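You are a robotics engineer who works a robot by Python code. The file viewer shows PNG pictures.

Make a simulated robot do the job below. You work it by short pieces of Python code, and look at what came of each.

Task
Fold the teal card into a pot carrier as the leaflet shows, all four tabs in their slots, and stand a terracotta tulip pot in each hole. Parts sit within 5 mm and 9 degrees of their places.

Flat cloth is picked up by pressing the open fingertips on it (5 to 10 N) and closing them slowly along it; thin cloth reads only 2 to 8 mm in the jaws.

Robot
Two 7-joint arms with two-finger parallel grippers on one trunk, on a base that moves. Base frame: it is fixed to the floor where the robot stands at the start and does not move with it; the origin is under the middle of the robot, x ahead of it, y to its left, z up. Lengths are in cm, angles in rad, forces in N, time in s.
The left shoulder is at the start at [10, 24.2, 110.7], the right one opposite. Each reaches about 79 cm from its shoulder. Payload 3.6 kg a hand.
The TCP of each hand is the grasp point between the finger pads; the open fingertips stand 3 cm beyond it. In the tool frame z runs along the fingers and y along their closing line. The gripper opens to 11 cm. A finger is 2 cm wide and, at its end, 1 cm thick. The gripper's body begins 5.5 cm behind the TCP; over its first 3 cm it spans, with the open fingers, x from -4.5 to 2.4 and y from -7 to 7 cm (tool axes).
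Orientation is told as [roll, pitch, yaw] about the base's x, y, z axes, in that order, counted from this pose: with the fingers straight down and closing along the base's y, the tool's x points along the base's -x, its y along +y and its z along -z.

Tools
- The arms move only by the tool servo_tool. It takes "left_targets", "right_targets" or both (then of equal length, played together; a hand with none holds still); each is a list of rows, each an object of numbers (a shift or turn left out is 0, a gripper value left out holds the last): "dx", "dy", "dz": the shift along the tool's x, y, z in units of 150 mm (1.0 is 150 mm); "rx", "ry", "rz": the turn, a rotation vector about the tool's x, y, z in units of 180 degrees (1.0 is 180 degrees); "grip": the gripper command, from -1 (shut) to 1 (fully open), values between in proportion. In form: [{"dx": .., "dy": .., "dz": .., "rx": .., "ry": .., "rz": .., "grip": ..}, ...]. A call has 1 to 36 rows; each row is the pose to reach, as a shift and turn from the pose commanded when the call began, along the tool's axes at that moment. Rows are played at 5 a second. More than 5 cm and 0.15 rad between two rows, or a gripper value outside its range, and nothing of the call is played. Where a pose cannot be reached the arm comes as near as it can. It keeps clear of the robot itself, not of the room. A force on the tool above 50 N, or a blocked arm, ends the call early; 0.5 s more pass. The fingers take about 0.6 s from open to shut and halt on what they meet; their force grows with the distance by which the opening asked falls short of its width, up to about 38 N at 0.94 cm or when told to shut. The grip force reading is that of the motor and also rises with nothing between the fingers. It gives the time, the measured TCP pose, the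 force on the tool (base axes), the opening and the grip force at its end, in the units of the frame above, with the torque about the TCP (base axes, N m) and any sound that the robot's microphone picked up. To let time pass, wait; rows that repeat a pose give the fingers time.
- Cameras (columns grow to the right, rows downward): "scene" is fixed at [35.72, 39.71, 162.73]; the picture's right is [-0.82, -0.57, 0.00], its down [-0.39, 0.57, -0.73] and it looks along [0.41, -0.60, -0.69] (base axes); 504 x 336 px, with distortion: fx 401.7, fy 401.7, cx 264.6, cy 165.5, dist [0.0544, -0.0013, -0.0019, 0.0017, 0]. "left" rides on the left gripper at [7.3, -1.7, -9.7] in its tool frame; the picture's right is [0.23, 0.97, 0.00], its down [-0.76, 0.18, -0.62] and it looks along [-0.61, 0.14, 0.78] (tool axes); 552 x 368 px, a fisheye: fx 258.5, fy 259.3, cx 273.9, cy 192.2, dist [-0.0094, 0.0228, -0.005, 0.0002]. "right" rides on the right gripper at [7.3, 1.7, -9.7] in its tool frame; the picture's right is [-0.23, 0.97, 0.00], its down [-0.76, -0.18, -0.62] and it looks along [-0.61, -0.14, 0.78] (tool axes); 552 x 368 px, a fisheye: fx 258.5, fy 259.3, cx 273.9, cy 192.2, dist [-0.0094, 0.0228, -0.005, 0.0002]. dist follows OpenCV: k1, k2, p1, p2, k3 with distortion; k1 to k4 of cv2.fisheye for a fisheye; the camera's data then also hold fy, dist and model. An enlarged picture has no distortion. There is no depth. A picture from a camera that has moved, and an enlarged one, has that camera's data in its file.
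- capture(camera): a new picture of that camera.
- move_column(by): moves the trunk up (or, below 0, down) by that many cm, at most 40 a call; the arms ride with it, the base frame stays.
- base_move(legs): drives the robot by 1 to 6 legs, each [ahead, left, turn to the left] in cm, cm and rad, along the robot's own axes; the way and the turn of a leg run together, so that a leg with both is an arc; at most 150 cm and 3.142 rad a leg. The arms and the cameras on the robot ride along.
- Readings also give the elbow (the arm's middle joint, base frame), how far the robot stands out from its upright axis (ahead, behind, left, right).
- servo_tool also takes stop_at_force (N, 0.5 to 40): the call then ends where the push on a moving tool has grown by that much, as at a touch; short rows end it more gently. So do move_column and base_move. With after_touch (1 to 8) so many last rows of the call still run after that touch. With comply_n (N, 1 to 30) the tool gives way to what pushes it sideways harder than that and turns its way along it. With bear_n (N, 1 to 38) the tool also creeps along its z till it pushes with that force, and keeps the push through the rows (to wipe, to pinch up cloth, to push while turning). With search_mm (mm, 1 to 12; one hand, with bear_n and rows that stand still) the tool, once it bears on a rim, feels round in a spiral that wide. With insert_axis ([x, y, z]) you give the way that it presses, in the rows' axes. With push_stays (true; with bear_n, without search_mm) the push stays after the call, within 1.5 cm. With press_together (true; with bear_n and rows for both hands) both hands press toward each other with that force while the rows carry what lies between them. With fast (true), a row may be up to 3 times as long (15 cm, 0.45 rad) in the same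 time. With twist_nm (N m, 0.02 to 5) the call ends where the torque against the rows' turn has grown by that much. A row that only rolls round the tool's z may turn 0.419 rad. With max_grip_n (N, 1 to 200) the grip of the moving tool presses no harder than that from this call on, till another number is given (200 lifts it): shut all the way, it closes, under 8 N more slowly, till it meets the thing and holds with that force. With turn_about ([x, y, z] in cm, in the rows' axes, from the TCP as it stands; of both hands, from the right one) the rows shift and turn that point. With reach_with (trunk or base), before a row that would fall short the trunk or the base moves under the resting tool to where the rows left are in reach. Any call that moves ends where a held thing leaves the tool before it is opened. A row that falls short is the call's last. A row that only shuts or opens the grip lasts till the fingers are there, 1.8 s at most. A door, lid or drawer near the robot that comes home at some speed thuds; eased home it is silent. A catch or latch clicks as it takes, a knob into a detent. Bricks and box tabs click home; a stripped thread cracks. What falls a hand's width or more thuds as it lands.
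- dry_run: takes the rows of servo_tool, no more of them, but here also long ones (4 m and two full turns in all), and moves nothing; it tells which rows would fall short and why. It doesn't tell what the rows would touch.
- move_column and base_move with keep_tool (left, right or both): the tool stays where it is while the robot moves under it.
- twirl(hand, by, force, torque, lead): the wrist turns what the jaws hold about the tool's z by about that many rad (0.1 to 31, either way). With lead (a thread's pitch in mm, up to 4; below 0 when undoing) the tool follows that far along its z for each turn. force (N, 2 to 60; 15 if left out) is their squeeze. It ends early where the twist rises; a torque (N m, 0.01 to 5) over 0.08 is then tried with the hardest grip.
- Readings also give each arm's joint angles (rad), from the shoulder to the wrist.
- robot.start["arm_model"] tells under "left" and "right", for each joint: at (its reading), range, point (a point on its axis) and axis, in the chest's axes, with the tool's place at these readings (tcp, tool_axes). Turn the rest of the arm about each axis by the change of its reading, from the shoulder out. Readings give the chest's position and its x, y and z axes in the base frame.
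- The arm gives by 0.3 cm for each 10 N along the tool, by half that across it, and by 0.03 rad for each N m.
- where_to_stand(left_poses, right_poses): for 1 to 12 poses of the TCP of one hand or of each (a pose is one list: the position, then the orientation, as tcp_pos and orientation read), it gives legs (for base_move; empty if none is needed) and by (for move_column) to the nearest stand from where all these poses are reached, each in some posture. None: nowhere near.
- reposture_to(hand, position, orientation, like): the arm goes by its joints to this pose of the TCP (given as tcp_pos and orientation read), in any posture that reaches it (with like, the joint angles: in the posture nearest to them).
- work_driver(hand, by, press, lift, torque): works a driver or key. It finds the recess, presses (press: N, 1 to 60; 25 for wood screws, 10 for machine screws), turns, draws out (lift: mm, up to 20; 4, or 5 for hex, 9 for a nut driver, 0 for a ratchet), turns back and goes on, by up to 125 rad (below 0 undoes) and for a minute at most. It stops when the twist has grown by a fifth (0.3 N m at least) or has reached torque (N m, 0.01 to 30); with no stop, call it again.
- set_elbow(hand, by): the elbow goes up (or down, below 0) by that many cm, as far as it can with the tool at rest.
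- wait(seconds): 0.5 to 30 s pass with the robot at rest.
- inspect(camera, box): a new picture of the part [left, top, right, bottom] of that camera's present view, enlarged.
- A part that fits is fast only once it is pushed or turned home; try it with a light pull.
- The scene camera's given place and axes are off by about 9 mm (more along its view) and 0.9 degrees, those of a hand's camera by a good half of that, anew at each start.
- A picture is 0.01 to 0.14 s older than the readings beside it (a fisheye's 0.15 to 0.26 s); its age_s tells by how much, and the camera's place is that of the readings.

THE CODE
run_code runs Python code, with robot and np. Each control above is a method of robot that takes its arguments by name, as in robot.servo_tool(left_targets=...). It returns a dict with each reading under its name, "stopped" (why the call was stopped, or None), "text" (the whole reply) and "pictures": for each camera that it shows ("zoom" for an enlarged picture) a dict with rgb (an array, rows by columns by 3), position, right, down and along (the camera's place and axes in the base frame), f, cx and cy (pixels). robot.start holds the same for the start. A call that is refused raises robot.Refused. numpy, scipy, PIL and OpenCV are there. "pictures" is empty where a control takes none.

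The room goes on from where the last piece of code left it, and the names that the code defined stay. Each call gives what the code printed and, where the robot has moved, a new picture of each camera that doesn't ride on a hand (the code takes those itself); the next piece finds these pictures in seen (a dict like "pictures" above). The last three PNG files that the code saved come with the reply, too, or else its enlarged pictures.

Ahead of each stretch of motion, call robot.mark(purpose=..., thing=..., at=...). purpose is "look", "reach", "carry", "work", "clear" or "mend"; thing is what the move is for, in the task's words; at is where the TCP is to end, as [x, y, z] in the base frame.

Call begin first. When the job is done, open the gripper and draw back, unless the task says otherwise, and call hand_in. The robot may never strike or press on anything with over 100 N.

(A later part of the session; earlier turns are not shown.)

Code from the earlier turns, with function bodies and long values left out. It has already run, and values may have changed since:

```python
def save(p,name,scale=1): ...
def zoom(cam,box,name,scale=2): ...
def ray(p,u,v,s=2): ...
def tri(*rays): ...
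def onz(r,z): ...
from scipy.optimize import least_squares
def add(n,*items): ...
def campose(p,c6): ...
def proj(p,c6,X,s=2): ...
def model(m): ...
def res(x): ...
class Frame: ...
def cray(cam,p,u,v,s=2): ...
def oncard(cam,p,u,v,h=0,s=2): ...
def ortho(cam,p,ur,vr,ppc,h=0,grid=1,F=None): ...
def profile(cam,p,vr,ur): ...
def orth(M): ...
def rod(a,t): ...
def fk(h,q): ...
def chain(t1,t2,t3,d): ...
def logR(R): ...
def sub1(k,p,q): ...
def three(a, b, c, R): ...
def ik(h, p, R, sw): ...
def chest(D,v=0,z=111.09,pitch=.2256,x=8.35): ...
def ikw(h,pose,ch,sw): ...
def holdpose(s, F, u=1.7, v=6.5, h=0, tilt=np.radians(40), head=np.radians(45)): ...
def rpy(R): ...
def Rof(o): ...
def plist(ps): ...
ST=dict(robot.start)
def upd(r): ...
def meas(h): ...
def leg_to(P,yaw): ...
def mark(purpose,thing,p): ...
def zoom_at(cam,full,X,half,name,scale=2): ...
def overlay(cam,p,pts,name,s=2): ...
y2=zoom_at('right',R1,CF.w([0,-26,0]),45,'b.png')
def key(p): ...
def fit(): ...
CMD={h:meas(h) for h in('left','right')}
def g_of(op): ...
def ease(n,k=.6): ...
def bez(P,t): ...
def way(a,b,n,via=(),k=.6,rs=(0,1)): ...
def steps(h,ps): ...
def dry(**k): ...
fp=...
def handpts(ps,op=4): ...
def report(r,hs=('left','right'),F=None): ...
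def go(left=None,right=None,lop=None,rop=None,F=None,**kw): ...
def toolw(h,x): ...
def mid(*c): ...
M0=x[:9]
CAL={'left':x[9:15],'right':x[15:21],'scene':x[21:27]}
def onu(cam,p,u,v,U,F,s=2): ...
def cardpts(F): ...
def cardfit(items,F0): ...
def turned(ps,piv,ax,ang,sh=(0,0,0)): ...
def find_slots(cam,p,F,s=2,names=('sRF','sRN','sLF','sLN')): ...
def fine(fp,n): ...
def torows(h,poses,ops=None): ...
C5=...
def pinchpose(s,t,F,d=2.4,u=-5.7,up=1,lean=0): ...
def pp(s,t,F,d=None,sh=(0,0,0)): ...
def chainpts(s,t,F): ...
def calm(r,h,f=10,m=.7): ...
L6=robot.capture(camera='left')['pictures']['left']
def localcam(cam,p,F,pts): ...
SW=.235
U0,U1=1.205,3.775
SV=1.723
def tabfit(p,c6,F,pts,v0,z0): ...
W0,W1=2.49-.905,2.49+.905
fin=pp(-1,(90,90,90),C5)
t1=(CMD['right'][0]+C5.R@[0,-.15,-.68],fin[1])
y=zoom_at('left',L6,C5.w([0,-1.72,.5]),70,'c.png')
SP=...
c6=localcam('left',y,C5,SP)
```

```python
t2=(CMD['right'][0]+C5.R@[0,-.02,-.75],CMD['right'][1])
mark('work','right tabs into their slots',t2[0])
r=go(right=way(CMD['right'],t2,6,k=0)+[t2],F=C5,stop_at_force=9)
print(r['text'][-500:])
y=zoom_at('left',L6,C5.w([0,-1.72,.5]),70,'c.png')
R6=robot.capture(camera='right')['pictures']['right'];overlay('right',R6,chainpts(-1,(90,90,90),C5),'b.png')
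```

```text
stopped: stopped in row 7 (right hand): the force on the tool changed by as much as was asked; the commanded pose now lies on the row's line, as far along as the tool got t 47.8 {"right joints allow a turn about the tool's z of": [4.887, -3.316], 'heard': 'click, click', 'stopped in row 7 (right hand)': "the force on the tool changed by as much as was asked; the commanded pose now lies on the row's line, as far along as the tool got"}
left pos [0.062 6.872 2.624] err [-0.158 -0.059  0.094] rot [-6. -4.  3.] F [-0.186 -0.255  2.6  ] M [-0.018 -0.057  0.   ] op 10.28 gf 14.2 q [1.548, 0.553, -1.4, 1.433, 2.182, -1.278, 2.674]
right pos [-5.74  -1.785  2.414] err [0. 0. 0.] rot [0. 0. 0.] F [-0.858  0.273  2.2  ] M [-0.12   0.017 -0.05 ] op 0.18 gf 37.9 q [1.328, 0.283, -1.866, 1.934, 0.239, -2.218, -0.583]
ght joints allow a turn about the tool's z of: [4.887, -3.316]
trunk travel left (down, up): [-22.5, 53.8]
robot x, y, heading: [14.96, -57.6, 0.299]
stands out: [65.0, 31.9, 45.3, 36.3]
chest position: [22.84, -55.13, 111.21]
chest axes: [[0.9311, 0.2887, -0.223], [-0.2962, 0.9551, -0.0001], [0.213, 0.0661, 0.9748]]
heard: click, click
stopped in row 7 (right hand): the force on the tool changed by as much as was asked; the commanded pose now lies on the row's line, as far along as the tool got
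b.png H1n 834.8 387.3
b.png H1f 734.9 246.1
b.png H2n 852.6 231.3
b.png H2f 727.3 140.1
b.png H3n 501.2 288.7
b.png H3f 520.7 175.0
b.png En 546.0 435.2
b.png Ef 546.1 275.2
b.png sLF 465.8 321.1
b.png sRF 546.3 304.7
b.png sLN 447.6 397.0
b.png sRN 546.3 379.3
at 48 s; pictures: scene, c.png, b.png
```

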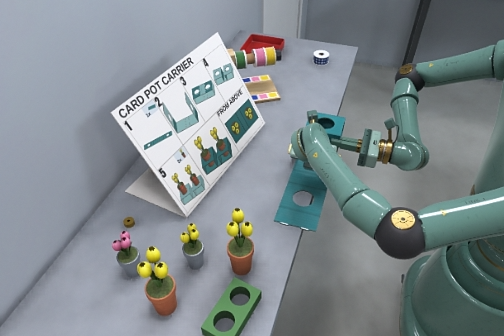

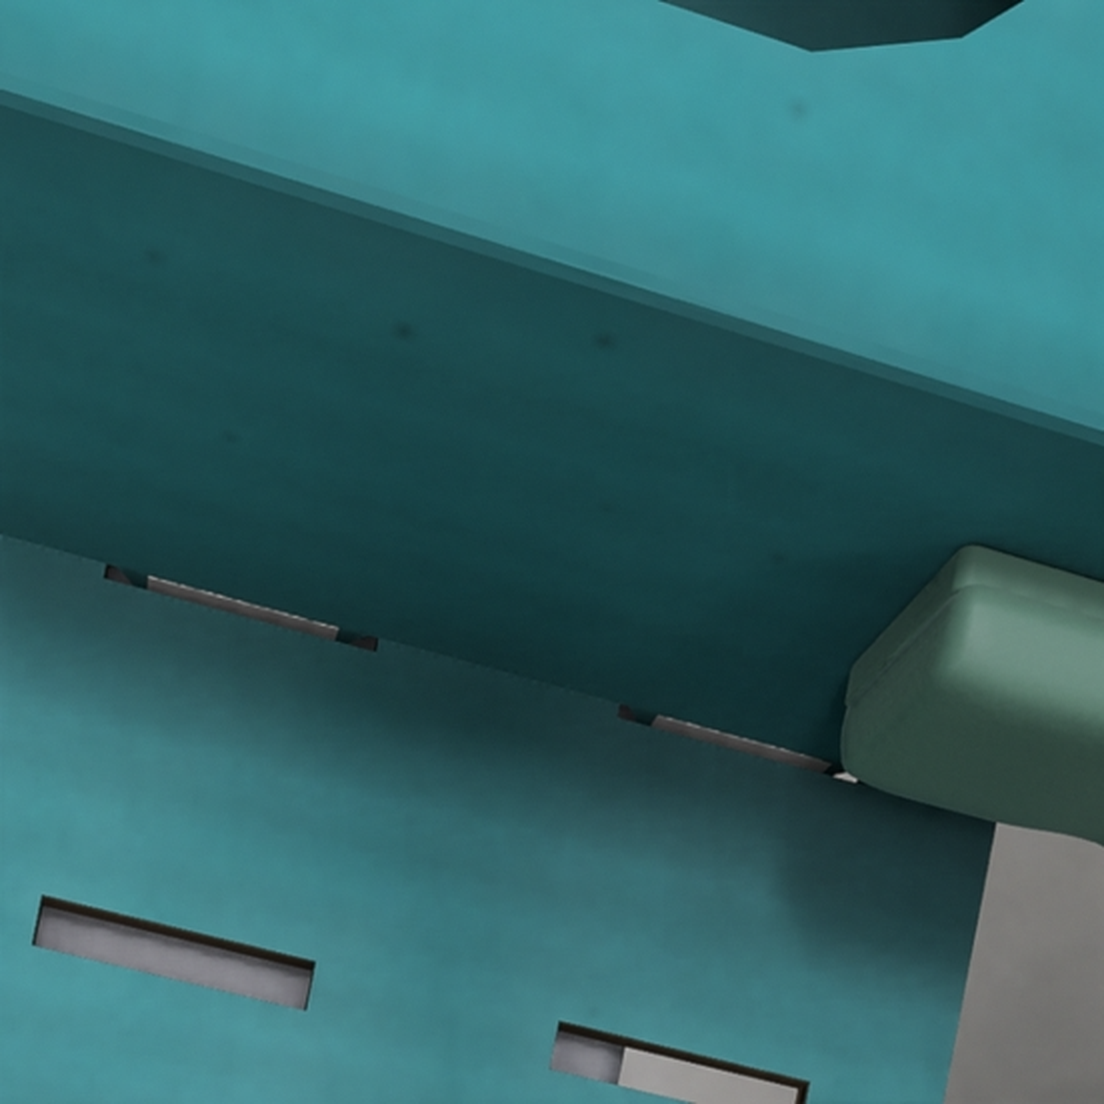

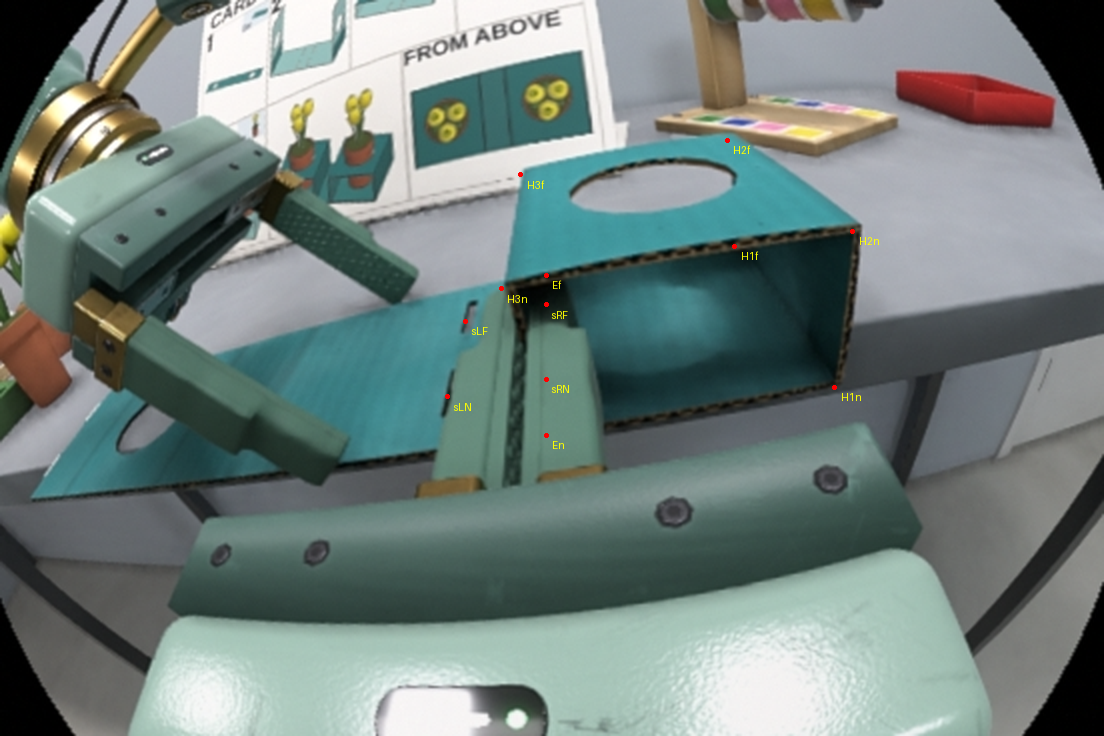

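```python
home=CMD['right']
t3=(home[0]+[0,0,.45],home[1])
mark('work','right tabs, light pull',t3[0])
r=go(right=way(home,t3,3,k=0)+[t3],F=C5,stop_at_force=5)
y=zoom_at('left',L6,C5.w([0,-1.72,.5]),70,'c.png')
```

```text
stopped: None t 48.8 {"right joints allow a turn about the tool's z of": [4.887, -3.491]}
left pos [0.094 6.873 2.674] err [-0.127 -0.059  0.144] rot [-6. -2.  3.] F [-1.213  0.806  3.1  ] M [-0.073  0.034  0.02 ] op 10.28 gf 14.1 q [1.548, 0.553, -1.4, 1.431, 2.187, -1.279, 2.674]
right pos [-5.754 -1.927  2.844] err [-0.014 -0.143 -0.02 ] rot [6. 3. 1.] F [ 1.009  0.203 -1.2  ] M [ 0.11   0.049 -0.05 ] op 0.18 gf 38.1 q [1.33, 0.288, -1.857, 1.946, 0.243, -2.218, -0.586]
at 49 s; pictures: scene, c.png
```

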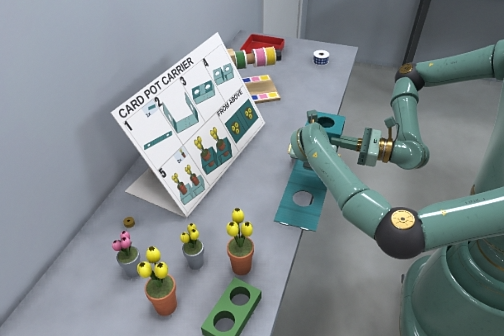

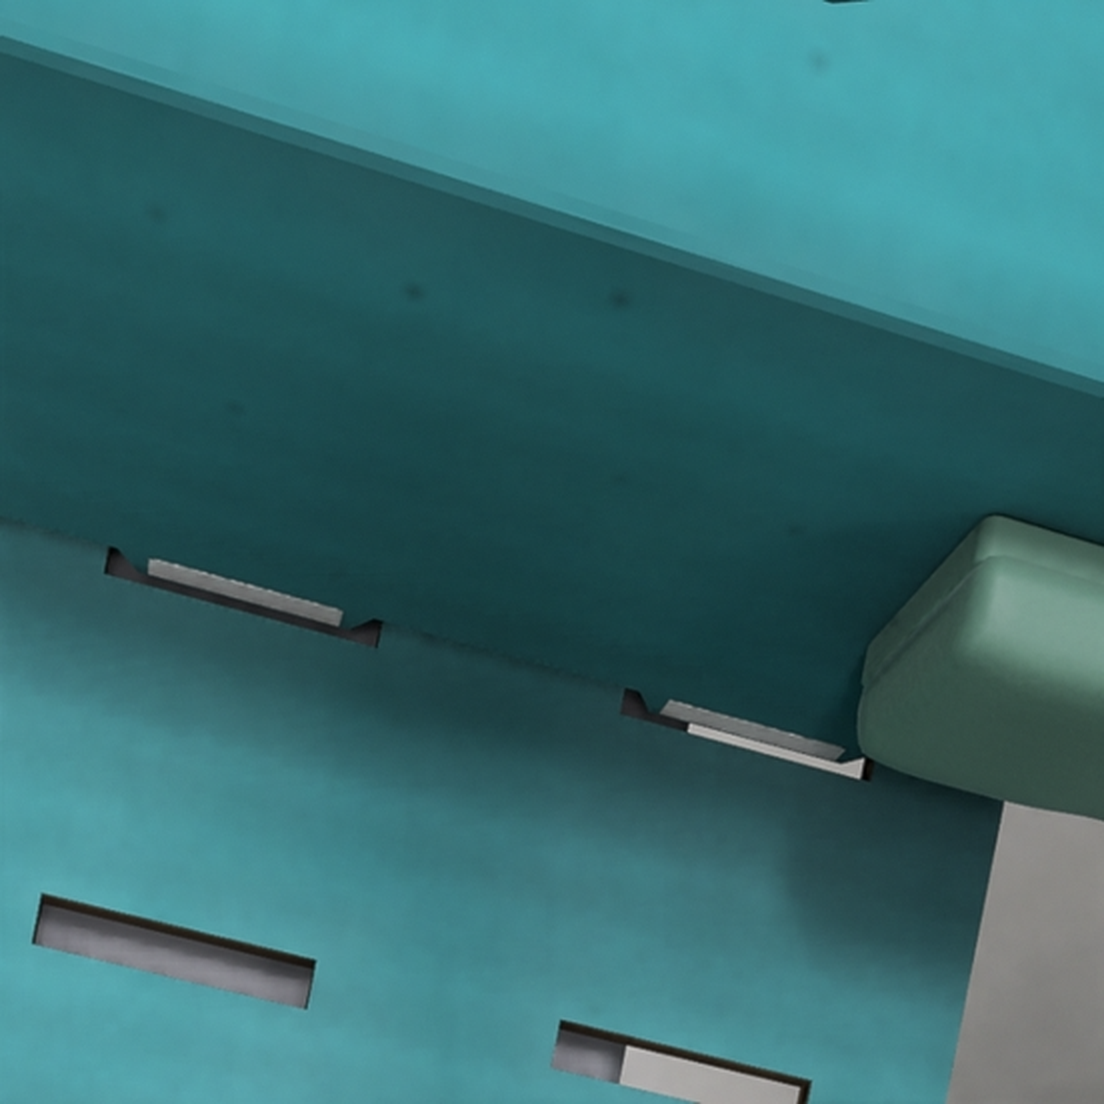

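```python
r=upd(robot.wait(seconds=.6));report(r,F=C5)
t4=(home[0]+[0,0,1.1],home[1])
mark('mend','right tabs into their slots',t4[0])
r=go(right=way(CMD['right'],t4,2,k=0)+[t4,t4],F=C5)
y=zoom_at('left',L6,C5.w([0,-1.72,.5]),70,'c.png')
```

```text
stopped: None t 49.4 {'left_mean force': [-0.98, -0.31, 3.17], 'right_mean force': [0.92, 0.74, -1.45]}
left pos [0.094 6.873 2.674] err [-0.127 -0.059  0.144] rot [-6. -2.  3.] F [-1.087  0.871  3.3  ] M [0.012 0.038 0.02 ] op 10.28 gf 13.4 q [1.548, 0.553, -1.4, 1.431, 2.185, -1.279, 2.674]
right pos [-5.754 -1.927  2.844] err [-0.014 -0.143 -0.02 ] rot [6. 1. 3.] F [ 1.846  1.511 -2.   ] M [ 0.088  0.077 -0.09 ] op 0.18 gf 37.9 q [1.33, 0.288, -1.857, 1.946, 0.243, -2.218, -0.586]
stopped: None t 50.2 {'left_mean force': [0.1, -0.34, 2.71], 'right_mean force': [-0.25, -0.19, -0.29], "right joints allow a turn about the tool's z of": [4.887, -3.491]}
left pos [0.116 6.876 2.654] err [-0.105 -0.055  0.124] rot [-5. -1.  6.] F [-0.342 -0.416  1.7  ] M [0.034 0.073 0.11 ] op 10.28 gf 14.6 q [1.55, 0.553, -1.4, 1.431, 2.183, -1.278, 2.677]
right pos [-5.631 -1.872  3.394] err [ 0.109 -0.087 -0.12 ] rot [5. 1. 2.] F [-0.944 -0.329 -0.3  ] M [ 0.05   0.058 -0.01 ] op 0.18 gf 37.9 q [1.339, 0.291, -1.847, 1.958, 0.251, -2.22, -0.6]
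at 50 s; pictures: scene, c.png
```

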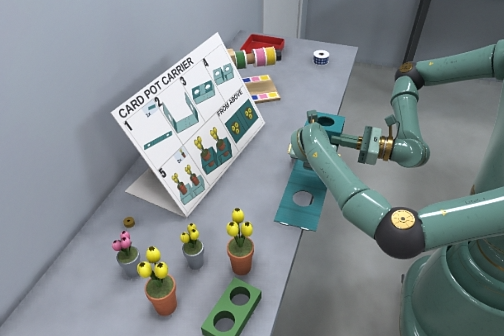

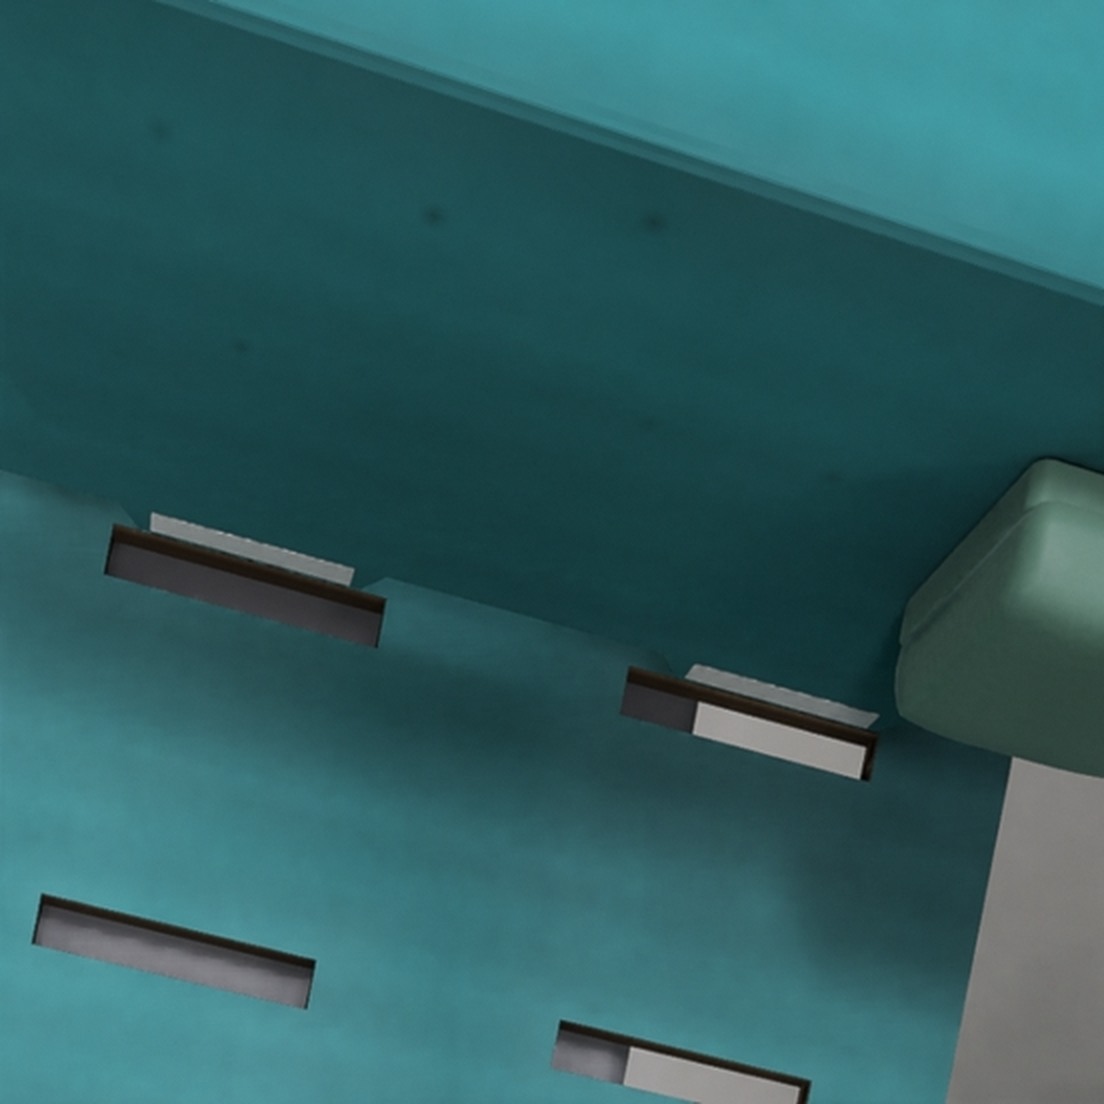

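```python
t5=(home[0]+C5.R@[0,.04,.3],home[1]);t6=(home[0]+C5.R@[0,.04,-.7],home[1])
mark('work','right tabs into their slots',home[0])
r=go(right=way(CMD['right'],t5,2,k=0)+way(t5,t6,9,k=0)+[t6],F=C5,stop_at_force=16)
y=zoom_at('left',L6,C5.w([0,-1.72,.5]),70,'c.png')
```

```text
stopped: stopped in row 12 (right hand): the force on the tool changed by as much as was asked; the commanded pose now lies on the row's line, as far along as the tool got t 53.3 {"right joints allow a turn about the tool's z of": [4.887, -3.491], 'heard': 'click, click', 'stopped in row 12 (right hand)': "the force on the tool changed by as much as was asked; the commanded pose now lies on the row's line, as far along as the tool got"}
left pos [0.087 6.885 2.644] err [-0.133 -0.046  0.114] rot [ -6. -20.   7.] F [ 0.164 -0.472  0.9  ] M [-0.022 -0.035  0.   ] op 10.28 gf 14.0 q [1.546, 0.56, -1.4, 1.447, 2.162, -1.262, 2.674]
right pos [-5.737 -1.775  2.484] err [0. 0. 0.] rot [0. 0. 0.] F [-1.078  0.239  1.6  ] M [-0.118  0.059  0.   ] op 0.18 gf 38.0 q [1.321, 0.283, -1.869, 1.923, 0.213, -2.213, -0.59]
at 53 s; pictures: scene, c.png
```

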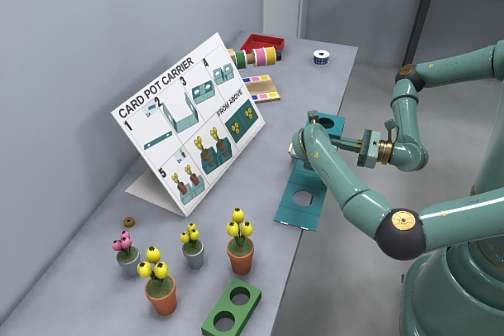

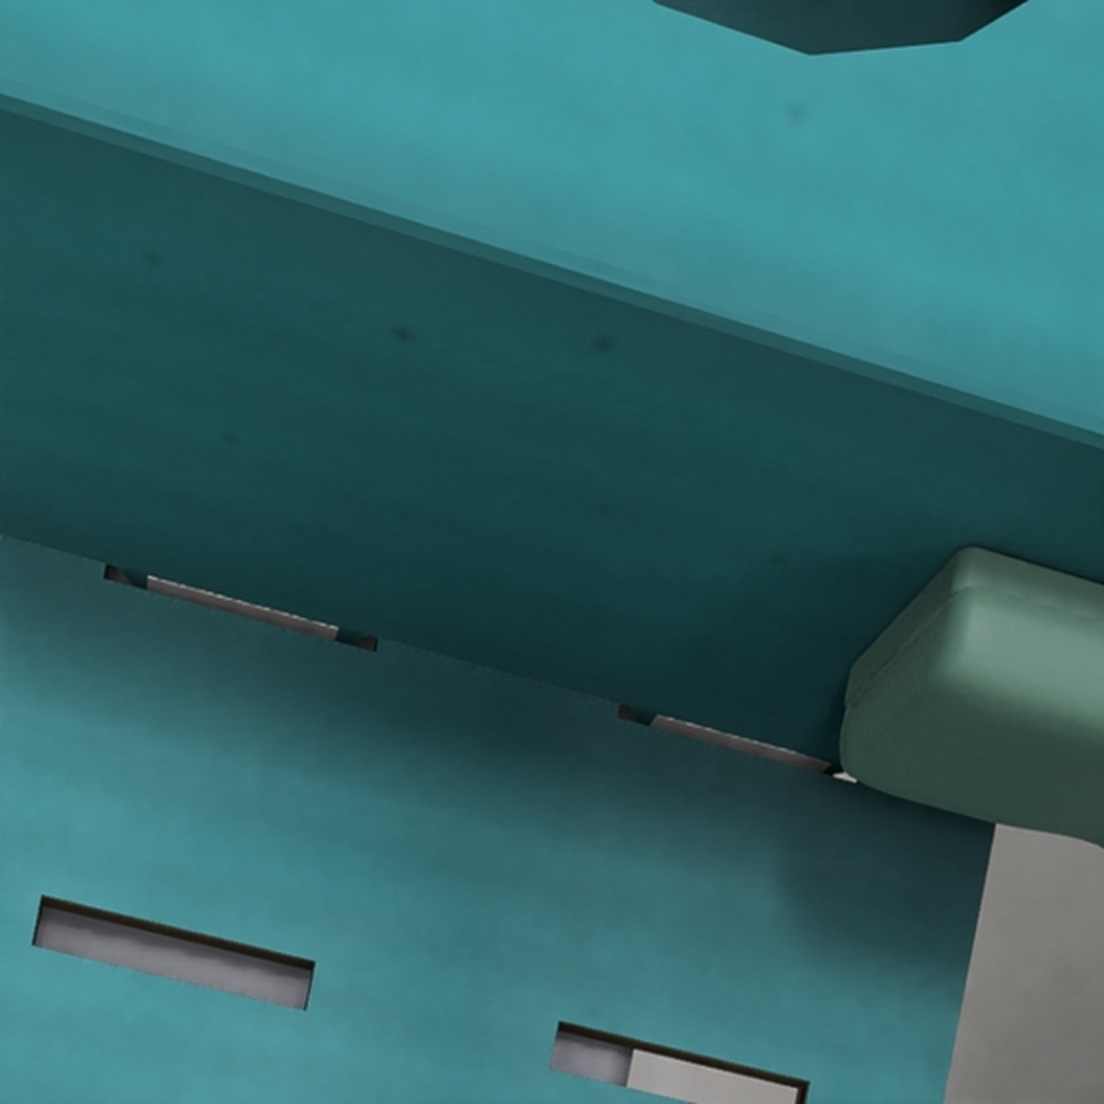

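```python
CMD['left']=meas('left')
c=CMD['right']
mark('clear','teal card, right inner wall',c[0])
r=go(right=[c,c],rop=[1.6,1.6],F=C5)
y=zoom_at('left',L6,C5.w([0,-1.72,.5]),70,'c.png')
R6=robot.capture(camera='right')['pictures']['right'];overlay('right',R6,chainpts(-1,(90,90,90),C5),'b.png')
```

```text
stopped: None t 54.1 {'left_mean force': [-0.6, -0.53, 1.53], 'right_mean force': [-0.13, -0.25, 0.69], "right joints allow a turn about the tool's z of": [4.887, -3.491]}
left pos [0.122 6.895 2.644] err [0.035 0.01  0.   ] rot [ 1.  4. -4.] F [ 0.325 -0.628  1.3  ] M [-0.039  0.044 -0.01 ] op 10.28 gf 14.1 q [1.546, 0.559, -1.4, 1.443, 2.166, -1.265, 2.674]
right pos [-5.696 -1.778  2.454] err [ 0.041 -0.003 -0.03 ] rot [ 1.  2. -2.] F [-0.134  0.567  0.   ] M [ 0.013 -0.025 -0.02 ] op 1.58 gf 0.0 q [1.321, 0.283, -1.869, 1.922, 0.213, -2.211, -0.59]
b.png H1n 841.8 388.8
b.png H1f 739.1 249.0
b.png H2n 860.5 230.2
b.png H2f 731.9 142.2
b.png H3n 506.5 286.3
b.png H3f 524.6 176.1
b.png En 550.3 436.7
b.png Ef 549.4 277.5
b.png sLF 468.5 322.9
b.png sRF 549.8 306.6
b.png sLN 450.1 398.4
b.png sRN 550.3 380.8
at 54 s; pictures: scene, c.png, b.png
```

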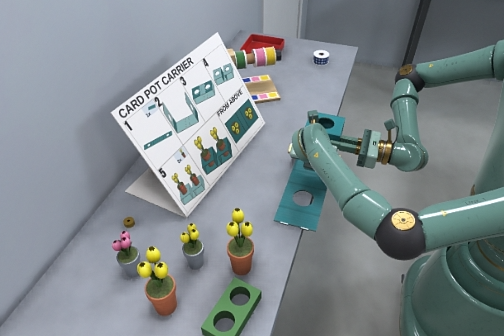

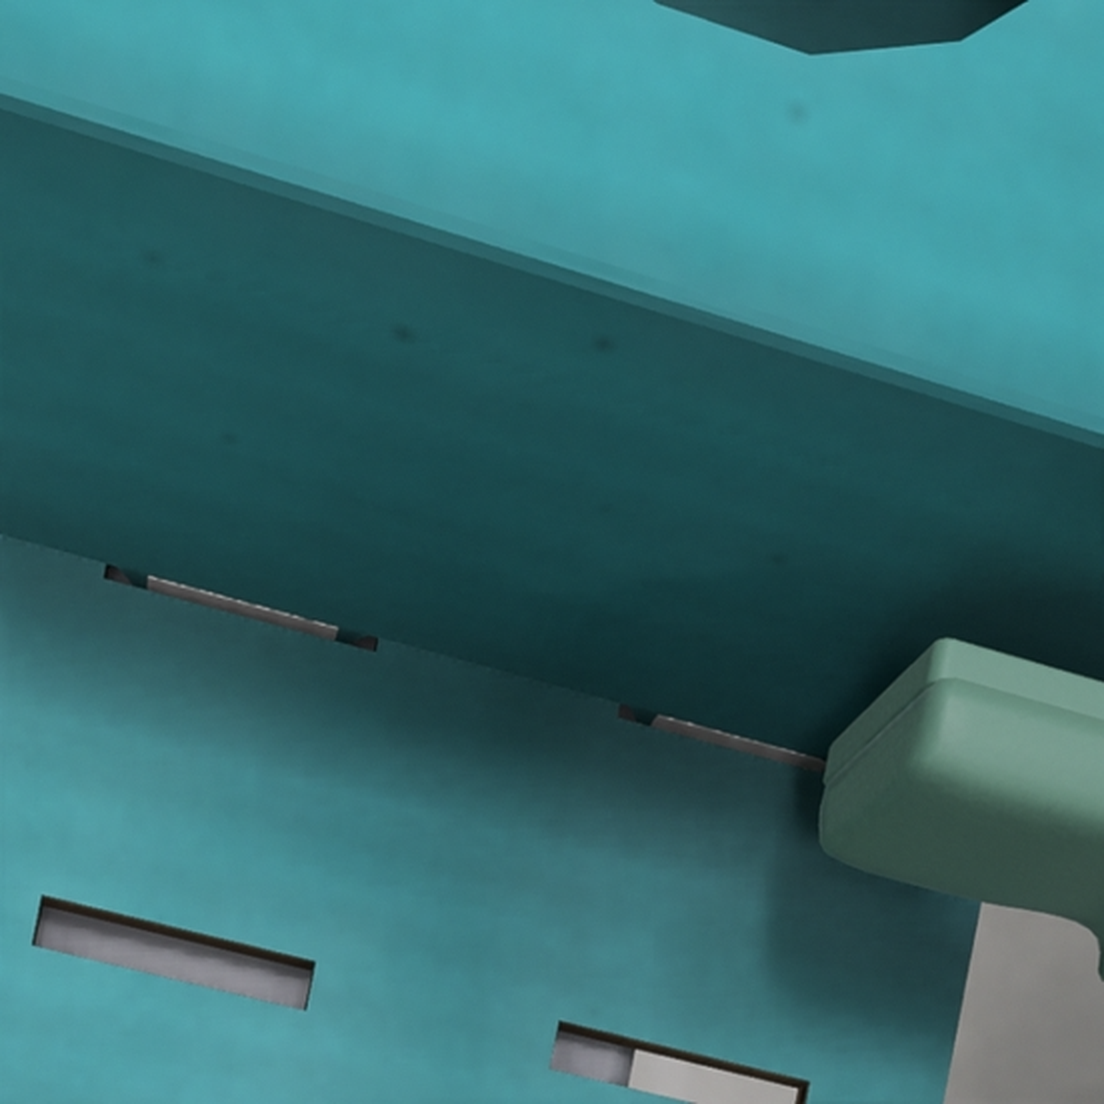

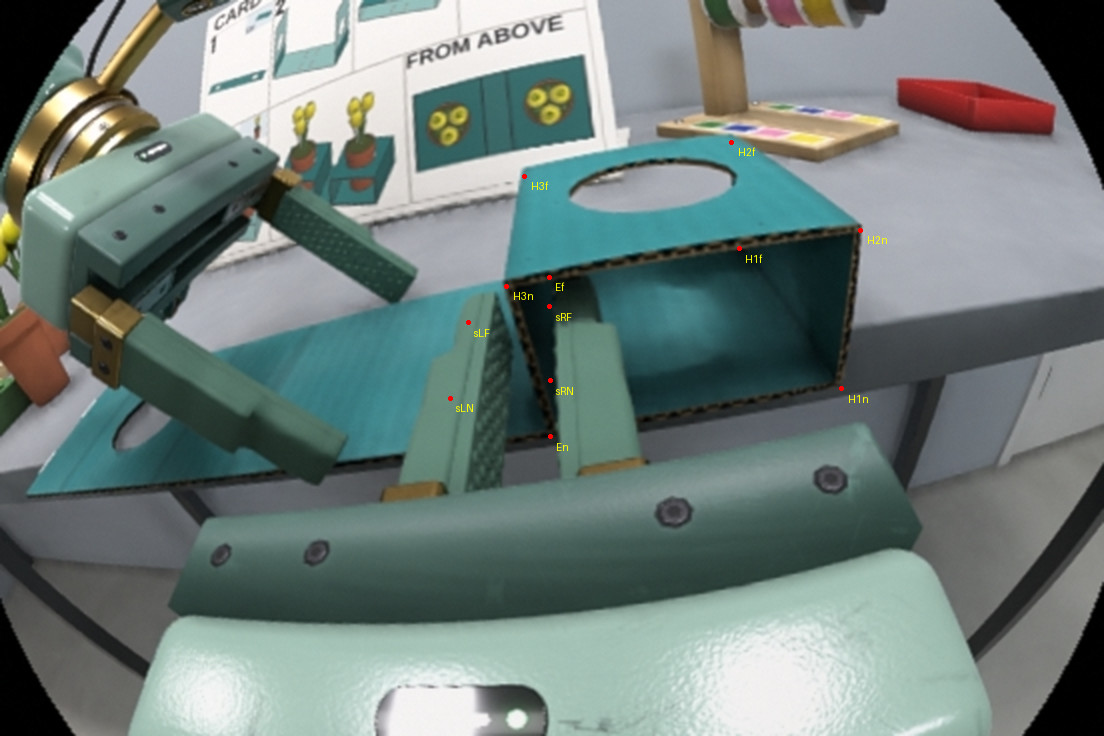

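```python
def chestnow(): return np.array(ST['chest position']),orth(np.array(ST['chest axes']).T)
def fkw(h,q):
    c=chestnow();p,R,P,A=fk(h,np.array(q));return (c[0]+c[1]@p,c[1]@R),c[0]+P@c[1].T
HT2=np.radians(30)
holdR=holdpose(-1,C5,u=0,v=5.2,h=-.3,head=np.pi/2,tilt=HT2)
preH=(holdR[0]-holdR[1][:,2]*7.5,holdR[1])
for sw in(1.0,1.4,1.8): print(sw,ikw('right',preH,chestnow(),sw))
c=CMD['right'];out=(c[0]+C5.R@[-4,0,.5],c[1])
wr=way(c,out,3,k=0)+way(out,preH,17,via=[out[0]+C5.R@[-3,-2,10],preH[0]+C5.R@[-3,-2,4]],rs=(.05,1))
print(steps('right',wr));r=dry(right=wr)
preL=pinchpose(1,(0,0,0),C5,d=2.36,u=-9.5)
c=CMD['left'];upL=(c[0]+[0,0,2],c[1])
wl=[c]+way(c,upL,2,k=0)+way(upL,preL,17,via=[upL[0]+C5.R@[-2,8,5],preL[0]+C5.R@[-3,0,6]])
print(steps('left',wl));r=dry(left=wl)
r=dry(left=wl[::2]+[pinchpose(1,t,C5) for t in fp])
```

```text
1.0 [array([ 1.392,  0.457, -0.861,  1.449, -2.318,  1.993, -1.386]), array([ 1.392,  0.457, -0.861,  1.449,  2.14 , -1.993,  3.072])]
1.4 [array([ 1.649,  0.577, -1.298,  1.449, -1.849,  1.618, -1.227]), array([ 1.649,  0.577, -1.298,  1.449,  2.259, -1.618,  2.881])]
1.8 [array([ 1.954,  0.586, -1.776,  1.449, -1.4  ,  1.295, -1.21 ]), array([ 1.954,  0.586, -1.776,  1.449,  2.465, -1.295,  2.655])]
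(np.float64(1.486697631927423), np.float64(0.14716789401621508))
every row is in reach
(np.float64(2.26272724242997), np.float64(0.12688044619698108))
left hand would fall short: row 9 (row 9: joint 7 at its end (1 is at the shoulder); short by 1.1 cm and 0.07 rad; another posture of the arm reaches the last pose; with reach_with the robot looks for a place from which the rows are in reach)
left hand would fall short: row 5, 18, 19, 20, 21, 22 (row 5: joint 7 at its end (1 is at the shoulder); short by 1.0 cm and 0.052 rad; the last pose is in reach with the trunk moved by -10.0 cm; with reach_with the robot looks for a place from which the rows are in reach)
at 54 s; pictures: scene
```

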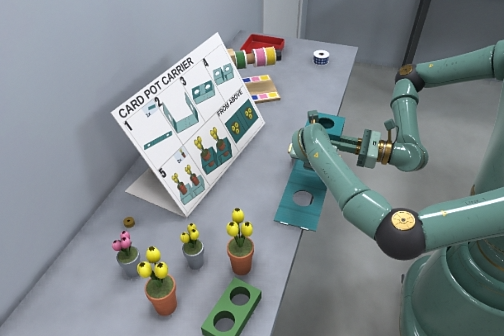

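```python
def addroll(ps,amp,i0):
    n=len(ps)-i0
    return ps[:i0]+[(p,R@rod([0,0,1],amp*np.sin(np.pi*(k+1)/n))) for k,(p,R) in enumerate(ps[i0:])]
wl_=addroll(wl,.3,3);print(steps('left',wl_));r=dry(left=wl_)
for i,ps in enumerate(wr):
    print(i,[ (lambda so: so[0][4:].round(1).tolist() if so else None)(ikw('right',ps,chestnow(),sw)) for sw in(1.0,1.4,1.8,2.2)])
def dense(ps,op):
    pts=[[x,y,z] for x in(-1,1) for y in(-op/2-1.3,-op/2,op/2,op/2+1.3) for z in np.linspace(-5.5,3,8)]+[[x,y,z] for x in(-4.5,-1,2.4) for y in np.linspace(-7,7,8) for z in(-5.5,-9)]+[[x,y,z] for x in(5.5,9.5) for y in(-3.5,3.5) for z in(-8.5,-13)]+[[x,y,-19] for x in(-5,5) for y in(-5,5)]
    return ps[0]+np.array(pts)@ps[1].T
def boxd(q,lo,hi): return np.linalg.norm(np.maximum(0,np.maximum(np.array(lo)-q,q-np.array(hi))),axis=1).min()
rop=[1.6]*4+list(np.linspace(2.5,11,10))+[11]*6
lop=[11]*8+list(np.linspace(10,2.6,12))
for i in range(20):
    a=C5.l(dense(wr[i],rop[i]));b=C5.l(dense(wl_[i],lop[i]))
    print(i,'R-box %.1f R-table %.1f L-card %.1f L-table %.1f L-R %.1f'%(boxd(a,[-5.17,-10.6,-.3],[5.17,-1.57,5]),boxd(a,[-2,-99,-3.5],[60,99,-.29]),boxd(b,[-5.17,0,-.3],[5.17,29.3,0]),boxd(b,[-1.8,-99,-3.5],[60,99,-.29]),np.linalg.norm(a[:,None]-b[None],axis=2).min()))
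```

```text
(np.float64(2.26272724242997), np.float64(0.12966035653941954))
every row is in reach
0 [[1.7, 1.6, 0.8], [1.7, 2.0, 0.9], [1.7, 2.3, 0.9], [1.8, 2.6, 1.1]]
1 [[1.6, 1.6, 0.8], [1.6, 2.0, 0.8], [1.7, 2.4, 0.9], [1.7, 2.7, 1.0]]
2 [[1.6, 1.7, 0.8], [1.6, 2.1, 0.8], [1.6, 2.5, 0.8], [1.6, 2.8, 0.8]]
3 [[1.6, 1.7, 0.7], [1.6, 2.1, 0.7], [1.6, 2.5, 0.8], [1.6, 2.9, 0.7]]
4 [[1.7, 1.7, 0.7], [1.6, 2.1, 0.7], [1.6, 2.4, 0.7], [1.6, 2.8, 0.8]]
5 [[1.8, 1.6, 0.6], [1.8, 2.0, 0.7], [1.8, 2.3, 0.8], [1.9, 2.6, 0.9]]
6 [[2.0, 1.6, 0.5], [2.0, 1.9, 0.6], [2.0, 2.1, 0.8], [2.1, 2.3, 1.1]]
7 [[2.2, 1.5, 0.3], [2.2, 1.8, 0.6], [2.2, 1.9, 0.9], [2.3, 2.1, 1.2]]
8 [[2.5, 1.5, 0.2], [2.5, 1.6, 0.6], [2.5, 1.7, 0.9], [2.5, 1.7, 1.3]]
9 [[2.8, 1.5, 0.1], [2.8, 1.5, 0.5], [2.8, 1.4, 0.9], [2.7, 1.4, 1.4]]
10 [[3.1, 1.5, -0.0], [3.1, 1.3, 0.4], [3.1, 1.2, 0.9], [3.0, 1.1, 1.4]]
11 [[-2.9, 1.4, -0.2], [-2.8, 1.2, 0.3], [-2.9, 0.9, 0.7], [-3.1, 0.7, 1.3]]
12 [[-2.7, 1.4, -0.3], [-2.5, 1.1, 0.0], [-2.5, 0.7, 0.5], [-2.8, 0.5, 1.1]]
13 [[-2.5, 1.5, -0.5], [-2.2, 1.1, -0.2], [-2.1, 0.7, 0.1], [-2.1, 0.3, 0.5]]
14 [[-2.4, 1.6, -0.7], [-2.0, 1.1, -0.5], [-1.7, 0.7, -0.3], [-1.3, 0.3, -0.4]]
15 [[-2.3, 1.6, -0.9], [-1.9, 1.2, -0.7], [-1.5, 0.8, -0.6], [-1.0, 0.5, -0.8]]
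16 [[-2.3, 1.7, -1.0], [-1.9, 1.3, -0.9], [-1.4, 1.0, -0.9], [-0.9, 0.7, -1.0]]
17 [[-2.3, 1.8, -1.2], [-1.8, 1.5, -1.0], [-1.4, 1.1, -1.0], [-0.9, 0.8, -1.2]]
18 [[-2.3, 1.9, -1.3], [-1.8, 1.5, -1.1], [-1.4, 1.2, -1.1], [-0.9, 1.0, -1.3]]
19 [[-2.3, 2.0, -1.4], [-1.8, 1.6, -1.2], [-1.4, 1.3, -1.2], [-0.9, 1.0, -1.3]]
0 R-box 0.0 R-table 2.8 L-card 0.2 L-table 0.1 L-R 4.0
1 R-box 0.2 R-table 4.0 L-card 0.6 L-table 1.1 L-R 3.9
2 R-box 1.5 R-table 5.2 L-card 1.6 L-table 2.1 L-R 4.0
3 R-box 1.8 R-table 5.9 L-card 1.6 L-table 2.9 L-R 5.1
4 R-box 1.9 R-table 6.7 L-card 1.6 L-table 3.9 L-R 6.2
5 R-box 1.9 R-table 7.5 L-card 1.6 L-table 4.1 L-R 7.8
6 R-box 2.2 R-table 8.3 L-card 1.6 L-table 4.2 L-R 9.7
7 R-box 2.9 R-table 9.0 L-card 1.6 L-table 4.4 L-R 10.5
8 R-box 3.6 R-table 9.6 L-card 1.7 L-table 4.5 L-R 11.4
9 R-box 4.1 R-table 10.0 L-card 1.7 L-table 4.7 L-R 13.7
10 R-box 4.2 R-table 10.3 L-card 1.9 L-table 5.0 L-R 15.4
11 R-box 4.2 R-table 10.3 L-card 2.0 L-table 5.3 L-R 17.2
12 R-box 4.0 R-table 10.2 L-card 2.2 L-table 5.5 L-R 19.1
13 R-box 3.8 R-table 9.9 L-card 2.3 L-table 5.7 L-R 21.0
14 R-box 3.3 R-table 9.4 L-card 2.4 L-table 5.8 L-R 23.0
15 R-box 2.8 R-table 8.9 L-card 2.4 L-table 5.8 L-R 24.6
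16 R-box 2.3 R-table 8.4 L-card 2.3 L-table 5.6 L-R 25.7
17 R-box 1.9 R-table 7.6 L-card 2.1 L-table 5.3 L-R 26.4
18 R-box 1.5 R-table 7.0 L-card 1.9 L-table 5.0 L-R 26.8
19 R-box 1.2 R-table 6.5 L-card 1.8 L-table 4.7 L-R 27.0
at 54 s; pictures: scene
```

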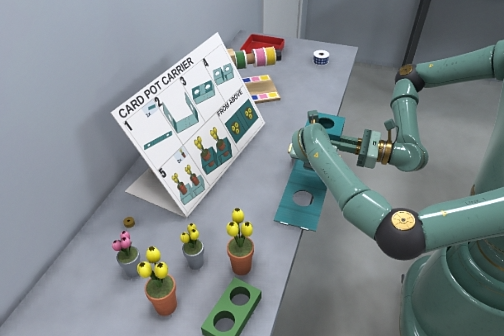

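```python
preH=(holdR[0]-holdR[1][:,2]*8,holdR[1])
c=CMD['right'];out=(c[0]+C5.R@[-4.2,0,.3],c[1])
wr=way(c,out,3,k=0)+way(out,preH,19,via=[out[0]+C5.R@[-5,-2,12],preH[0]+C5.R@[-3,-3,8]],rs=(.03,.97),k=.4)
c=CMD['left'];upL=(c[0]+[0,0,2.2],c[1])
wl=addroll([c]+way(c,upL,2,k=0)+way(upL,preL,19,via=[upL[0]+C5.R@[-2,8,7],preL[0]+C5.R@[-4,0,7]]),.3,3)
print(steps('right',wr),steps('left',wl))
r=dry(left=wl,right=wr)
if 'every row is in reach' in r['text']:
    rop=[1.6]*4+list(np.linspace(2.5,11,11))+[11]*7
    lop=[11]*8+list(np.linspace(10,2.6,14))
    mark('clear','teal card, base',CMD['left'][0])
    r=go(left=[CMD['left']],lop=[11],F=C5)
    mark('reach','teal card, left end panel',preL[0])
    r=go(wl,wr,lop,rop,F=C5)
    L7=robot.capture(camera='left')['pictures']['left'];R7=robot.capture(camera='right')['pictures']['right']
    overlay('left',L7,cardpts(C5),'a.png');overlay('right',R7,chainpts(-1,(90,90,90),C5),'b.png')
```

```text
(np.float64(1.5175524544176175), np.float64(0.12288204101107922)) (np.float64(2.0595496243884566), np.float64(0.11609318257399424))
every row is in reach
stopped: None t 54.7 {'left_mean force': [-0.41, -0.13, 0.3], 'right_mean force': [0.24, 0.17, -0.45], "left joints allow a turn about the tool's z of": [5.934, -0.873]}
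left pos [-0.001  6.903  2.694] err [-0.089  0.018  0.05 ] rot [ 1.  4. -4.] F [ 0.069 -0.442 -0.5  ] M [ 0.029 -0.009  0.01 ] op 10.99 gf 0.1 q [1.546, 0.557, -1.398, 1.44, 2.168, -1.267, 2.672]
right pos [-5.683 -1.771  2.444] err [ 0.054  0.004 -0.04 ] rot [-0.  0. -1.] F [-0.342 -0.416 -0.5  ] M [ 0.019 -0.006 -0.01 ] op 1.58 gf 0.0 q [1.321, 0.283, -1.869, 1.922, 0.213, -2.211, -0.59]
stopped: None t 61.9 {"left joints allow a turn about the tool's z of": [6.283, -1.571], "right joints allow a turn about the tool's z of": [6.283, -0.175]}
left pos [-9.336 26.523 -0.156] err [ 0.164 -0.047 -0.011] rot [ 3.  1. -5.] F [ 1.092  1.121 -0.3  ] M [ 0.016  0.016 -0.02 ] op 2.72 gf 0.4 q [-0.079, 0.564, -0.29, 2.236, -0.724, -0.672, 3.012]
right pos [  0.353 -10.002   9.444] err [ 0.353 -0.168 -0.282] rot [ 7.  2. -1.] F [0.468 0.481 0.2  ] M [0.019 0.026 0.03 ] op 11.02 gf 0.1 q [1.229, 0.267, -0.492, 1.442, 2.115, -2.421, -3.014]
a.png A 537.0 374.2
a.png B 542.0 250.9
a.png tLN 537.9 334.6
a.png tLF 540.4 276.5
b.png H1n 447.1 383.8
b.png H1f 675.0 341.5
b.png H2n 406.6 404.5
b.png H2f 694.0 352.1
b.png H3n 363.0 173.5
b.png H3f 641.7 104.0
b.png En 409.5 196.8
b.png Ef 635.0 144.5
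b.png sLF 559.0 87.0
b.png sRF 574.7 155.9
b.png sLN 452.5 113.5
b.png sRN 464.8 181.6
at 62 s; pictures: scene, a.png, b.png
```

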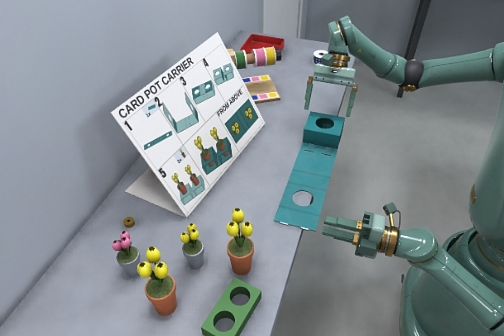

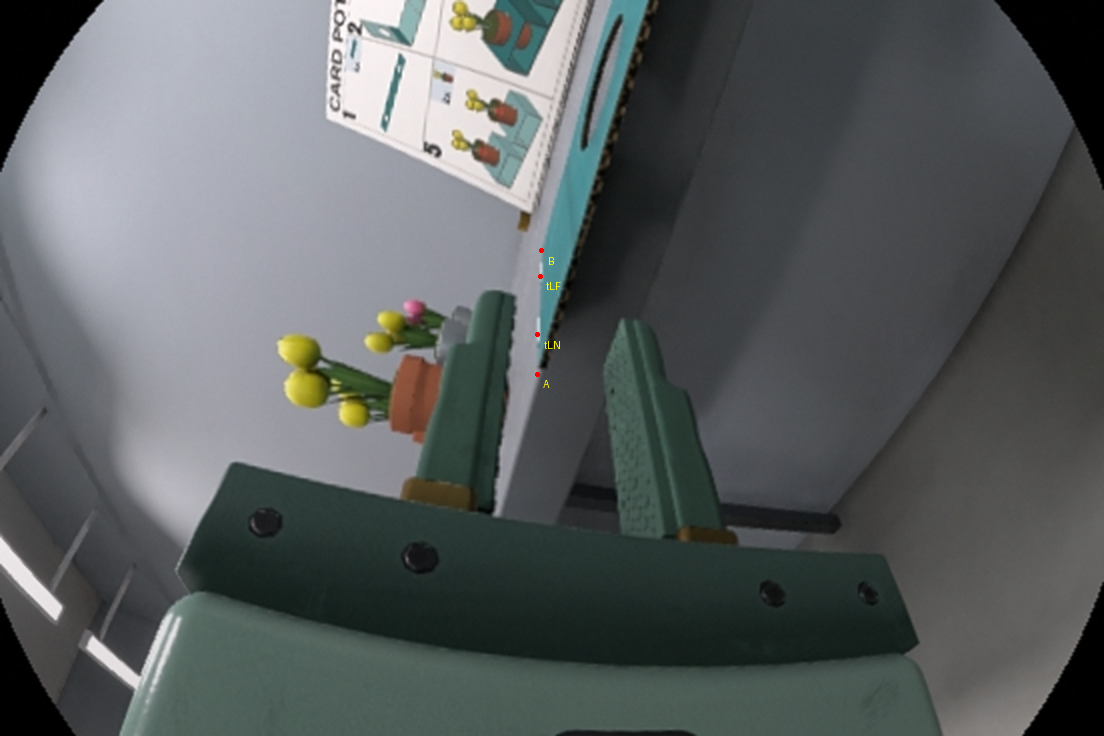

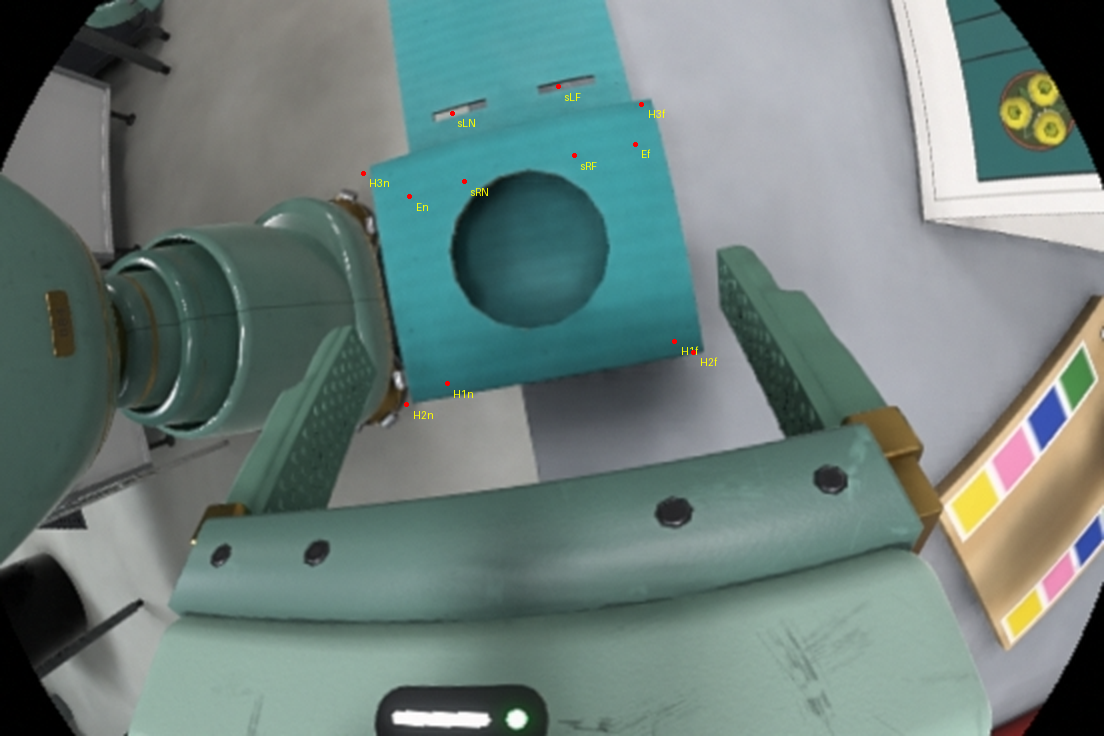

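```python
ya=zoom_at('right',R7,C5.w([0,0,2]),90,'a.png');overlay('right',ya,chainpts(-1,(90,90,90),C5),'a.png')
yb=zoom('left',[215,85,335,205],'b.png');overlay('left',yb,dict(cardpts(C5),H3=C5.w([-M0[5],24.22,0])),'b.png')
ys2=zoom('scene',[255,135,365,235],'c.png');overlay('scene',ys2,cardpts(C5),'c.png')
```

```text
a.png H3n 226.3 783.3
a.png H3f 952.2 594.9
a.png En 359.0 860.1
a.png Ef 927.5 720.3
a.png sLF 734.9 548.9
a.png sRF 772.9 759.2
a.png sLN 457.0 624.5
a.png sRN 499.5 826.4
b.png A 493.8 944.0
b.png B 514.3 408.6
b.png tLN 497.4 775.4
b.png tLF 507.5 523.2
b.png H3 649.9 383.3
c.png A 546.4 638.2
c.png B 266.1 569.9
c.png sLF 500.1 107.7
c.png sRF 516.9 58.1
c.png sLN 614.2 130.8
c.png sRN 628.8 80.4
c.png tLN 471.8 623.2
c.png tLF 336.5 590.2
at 62 s; pictures: a.png, b.png, c.png
```

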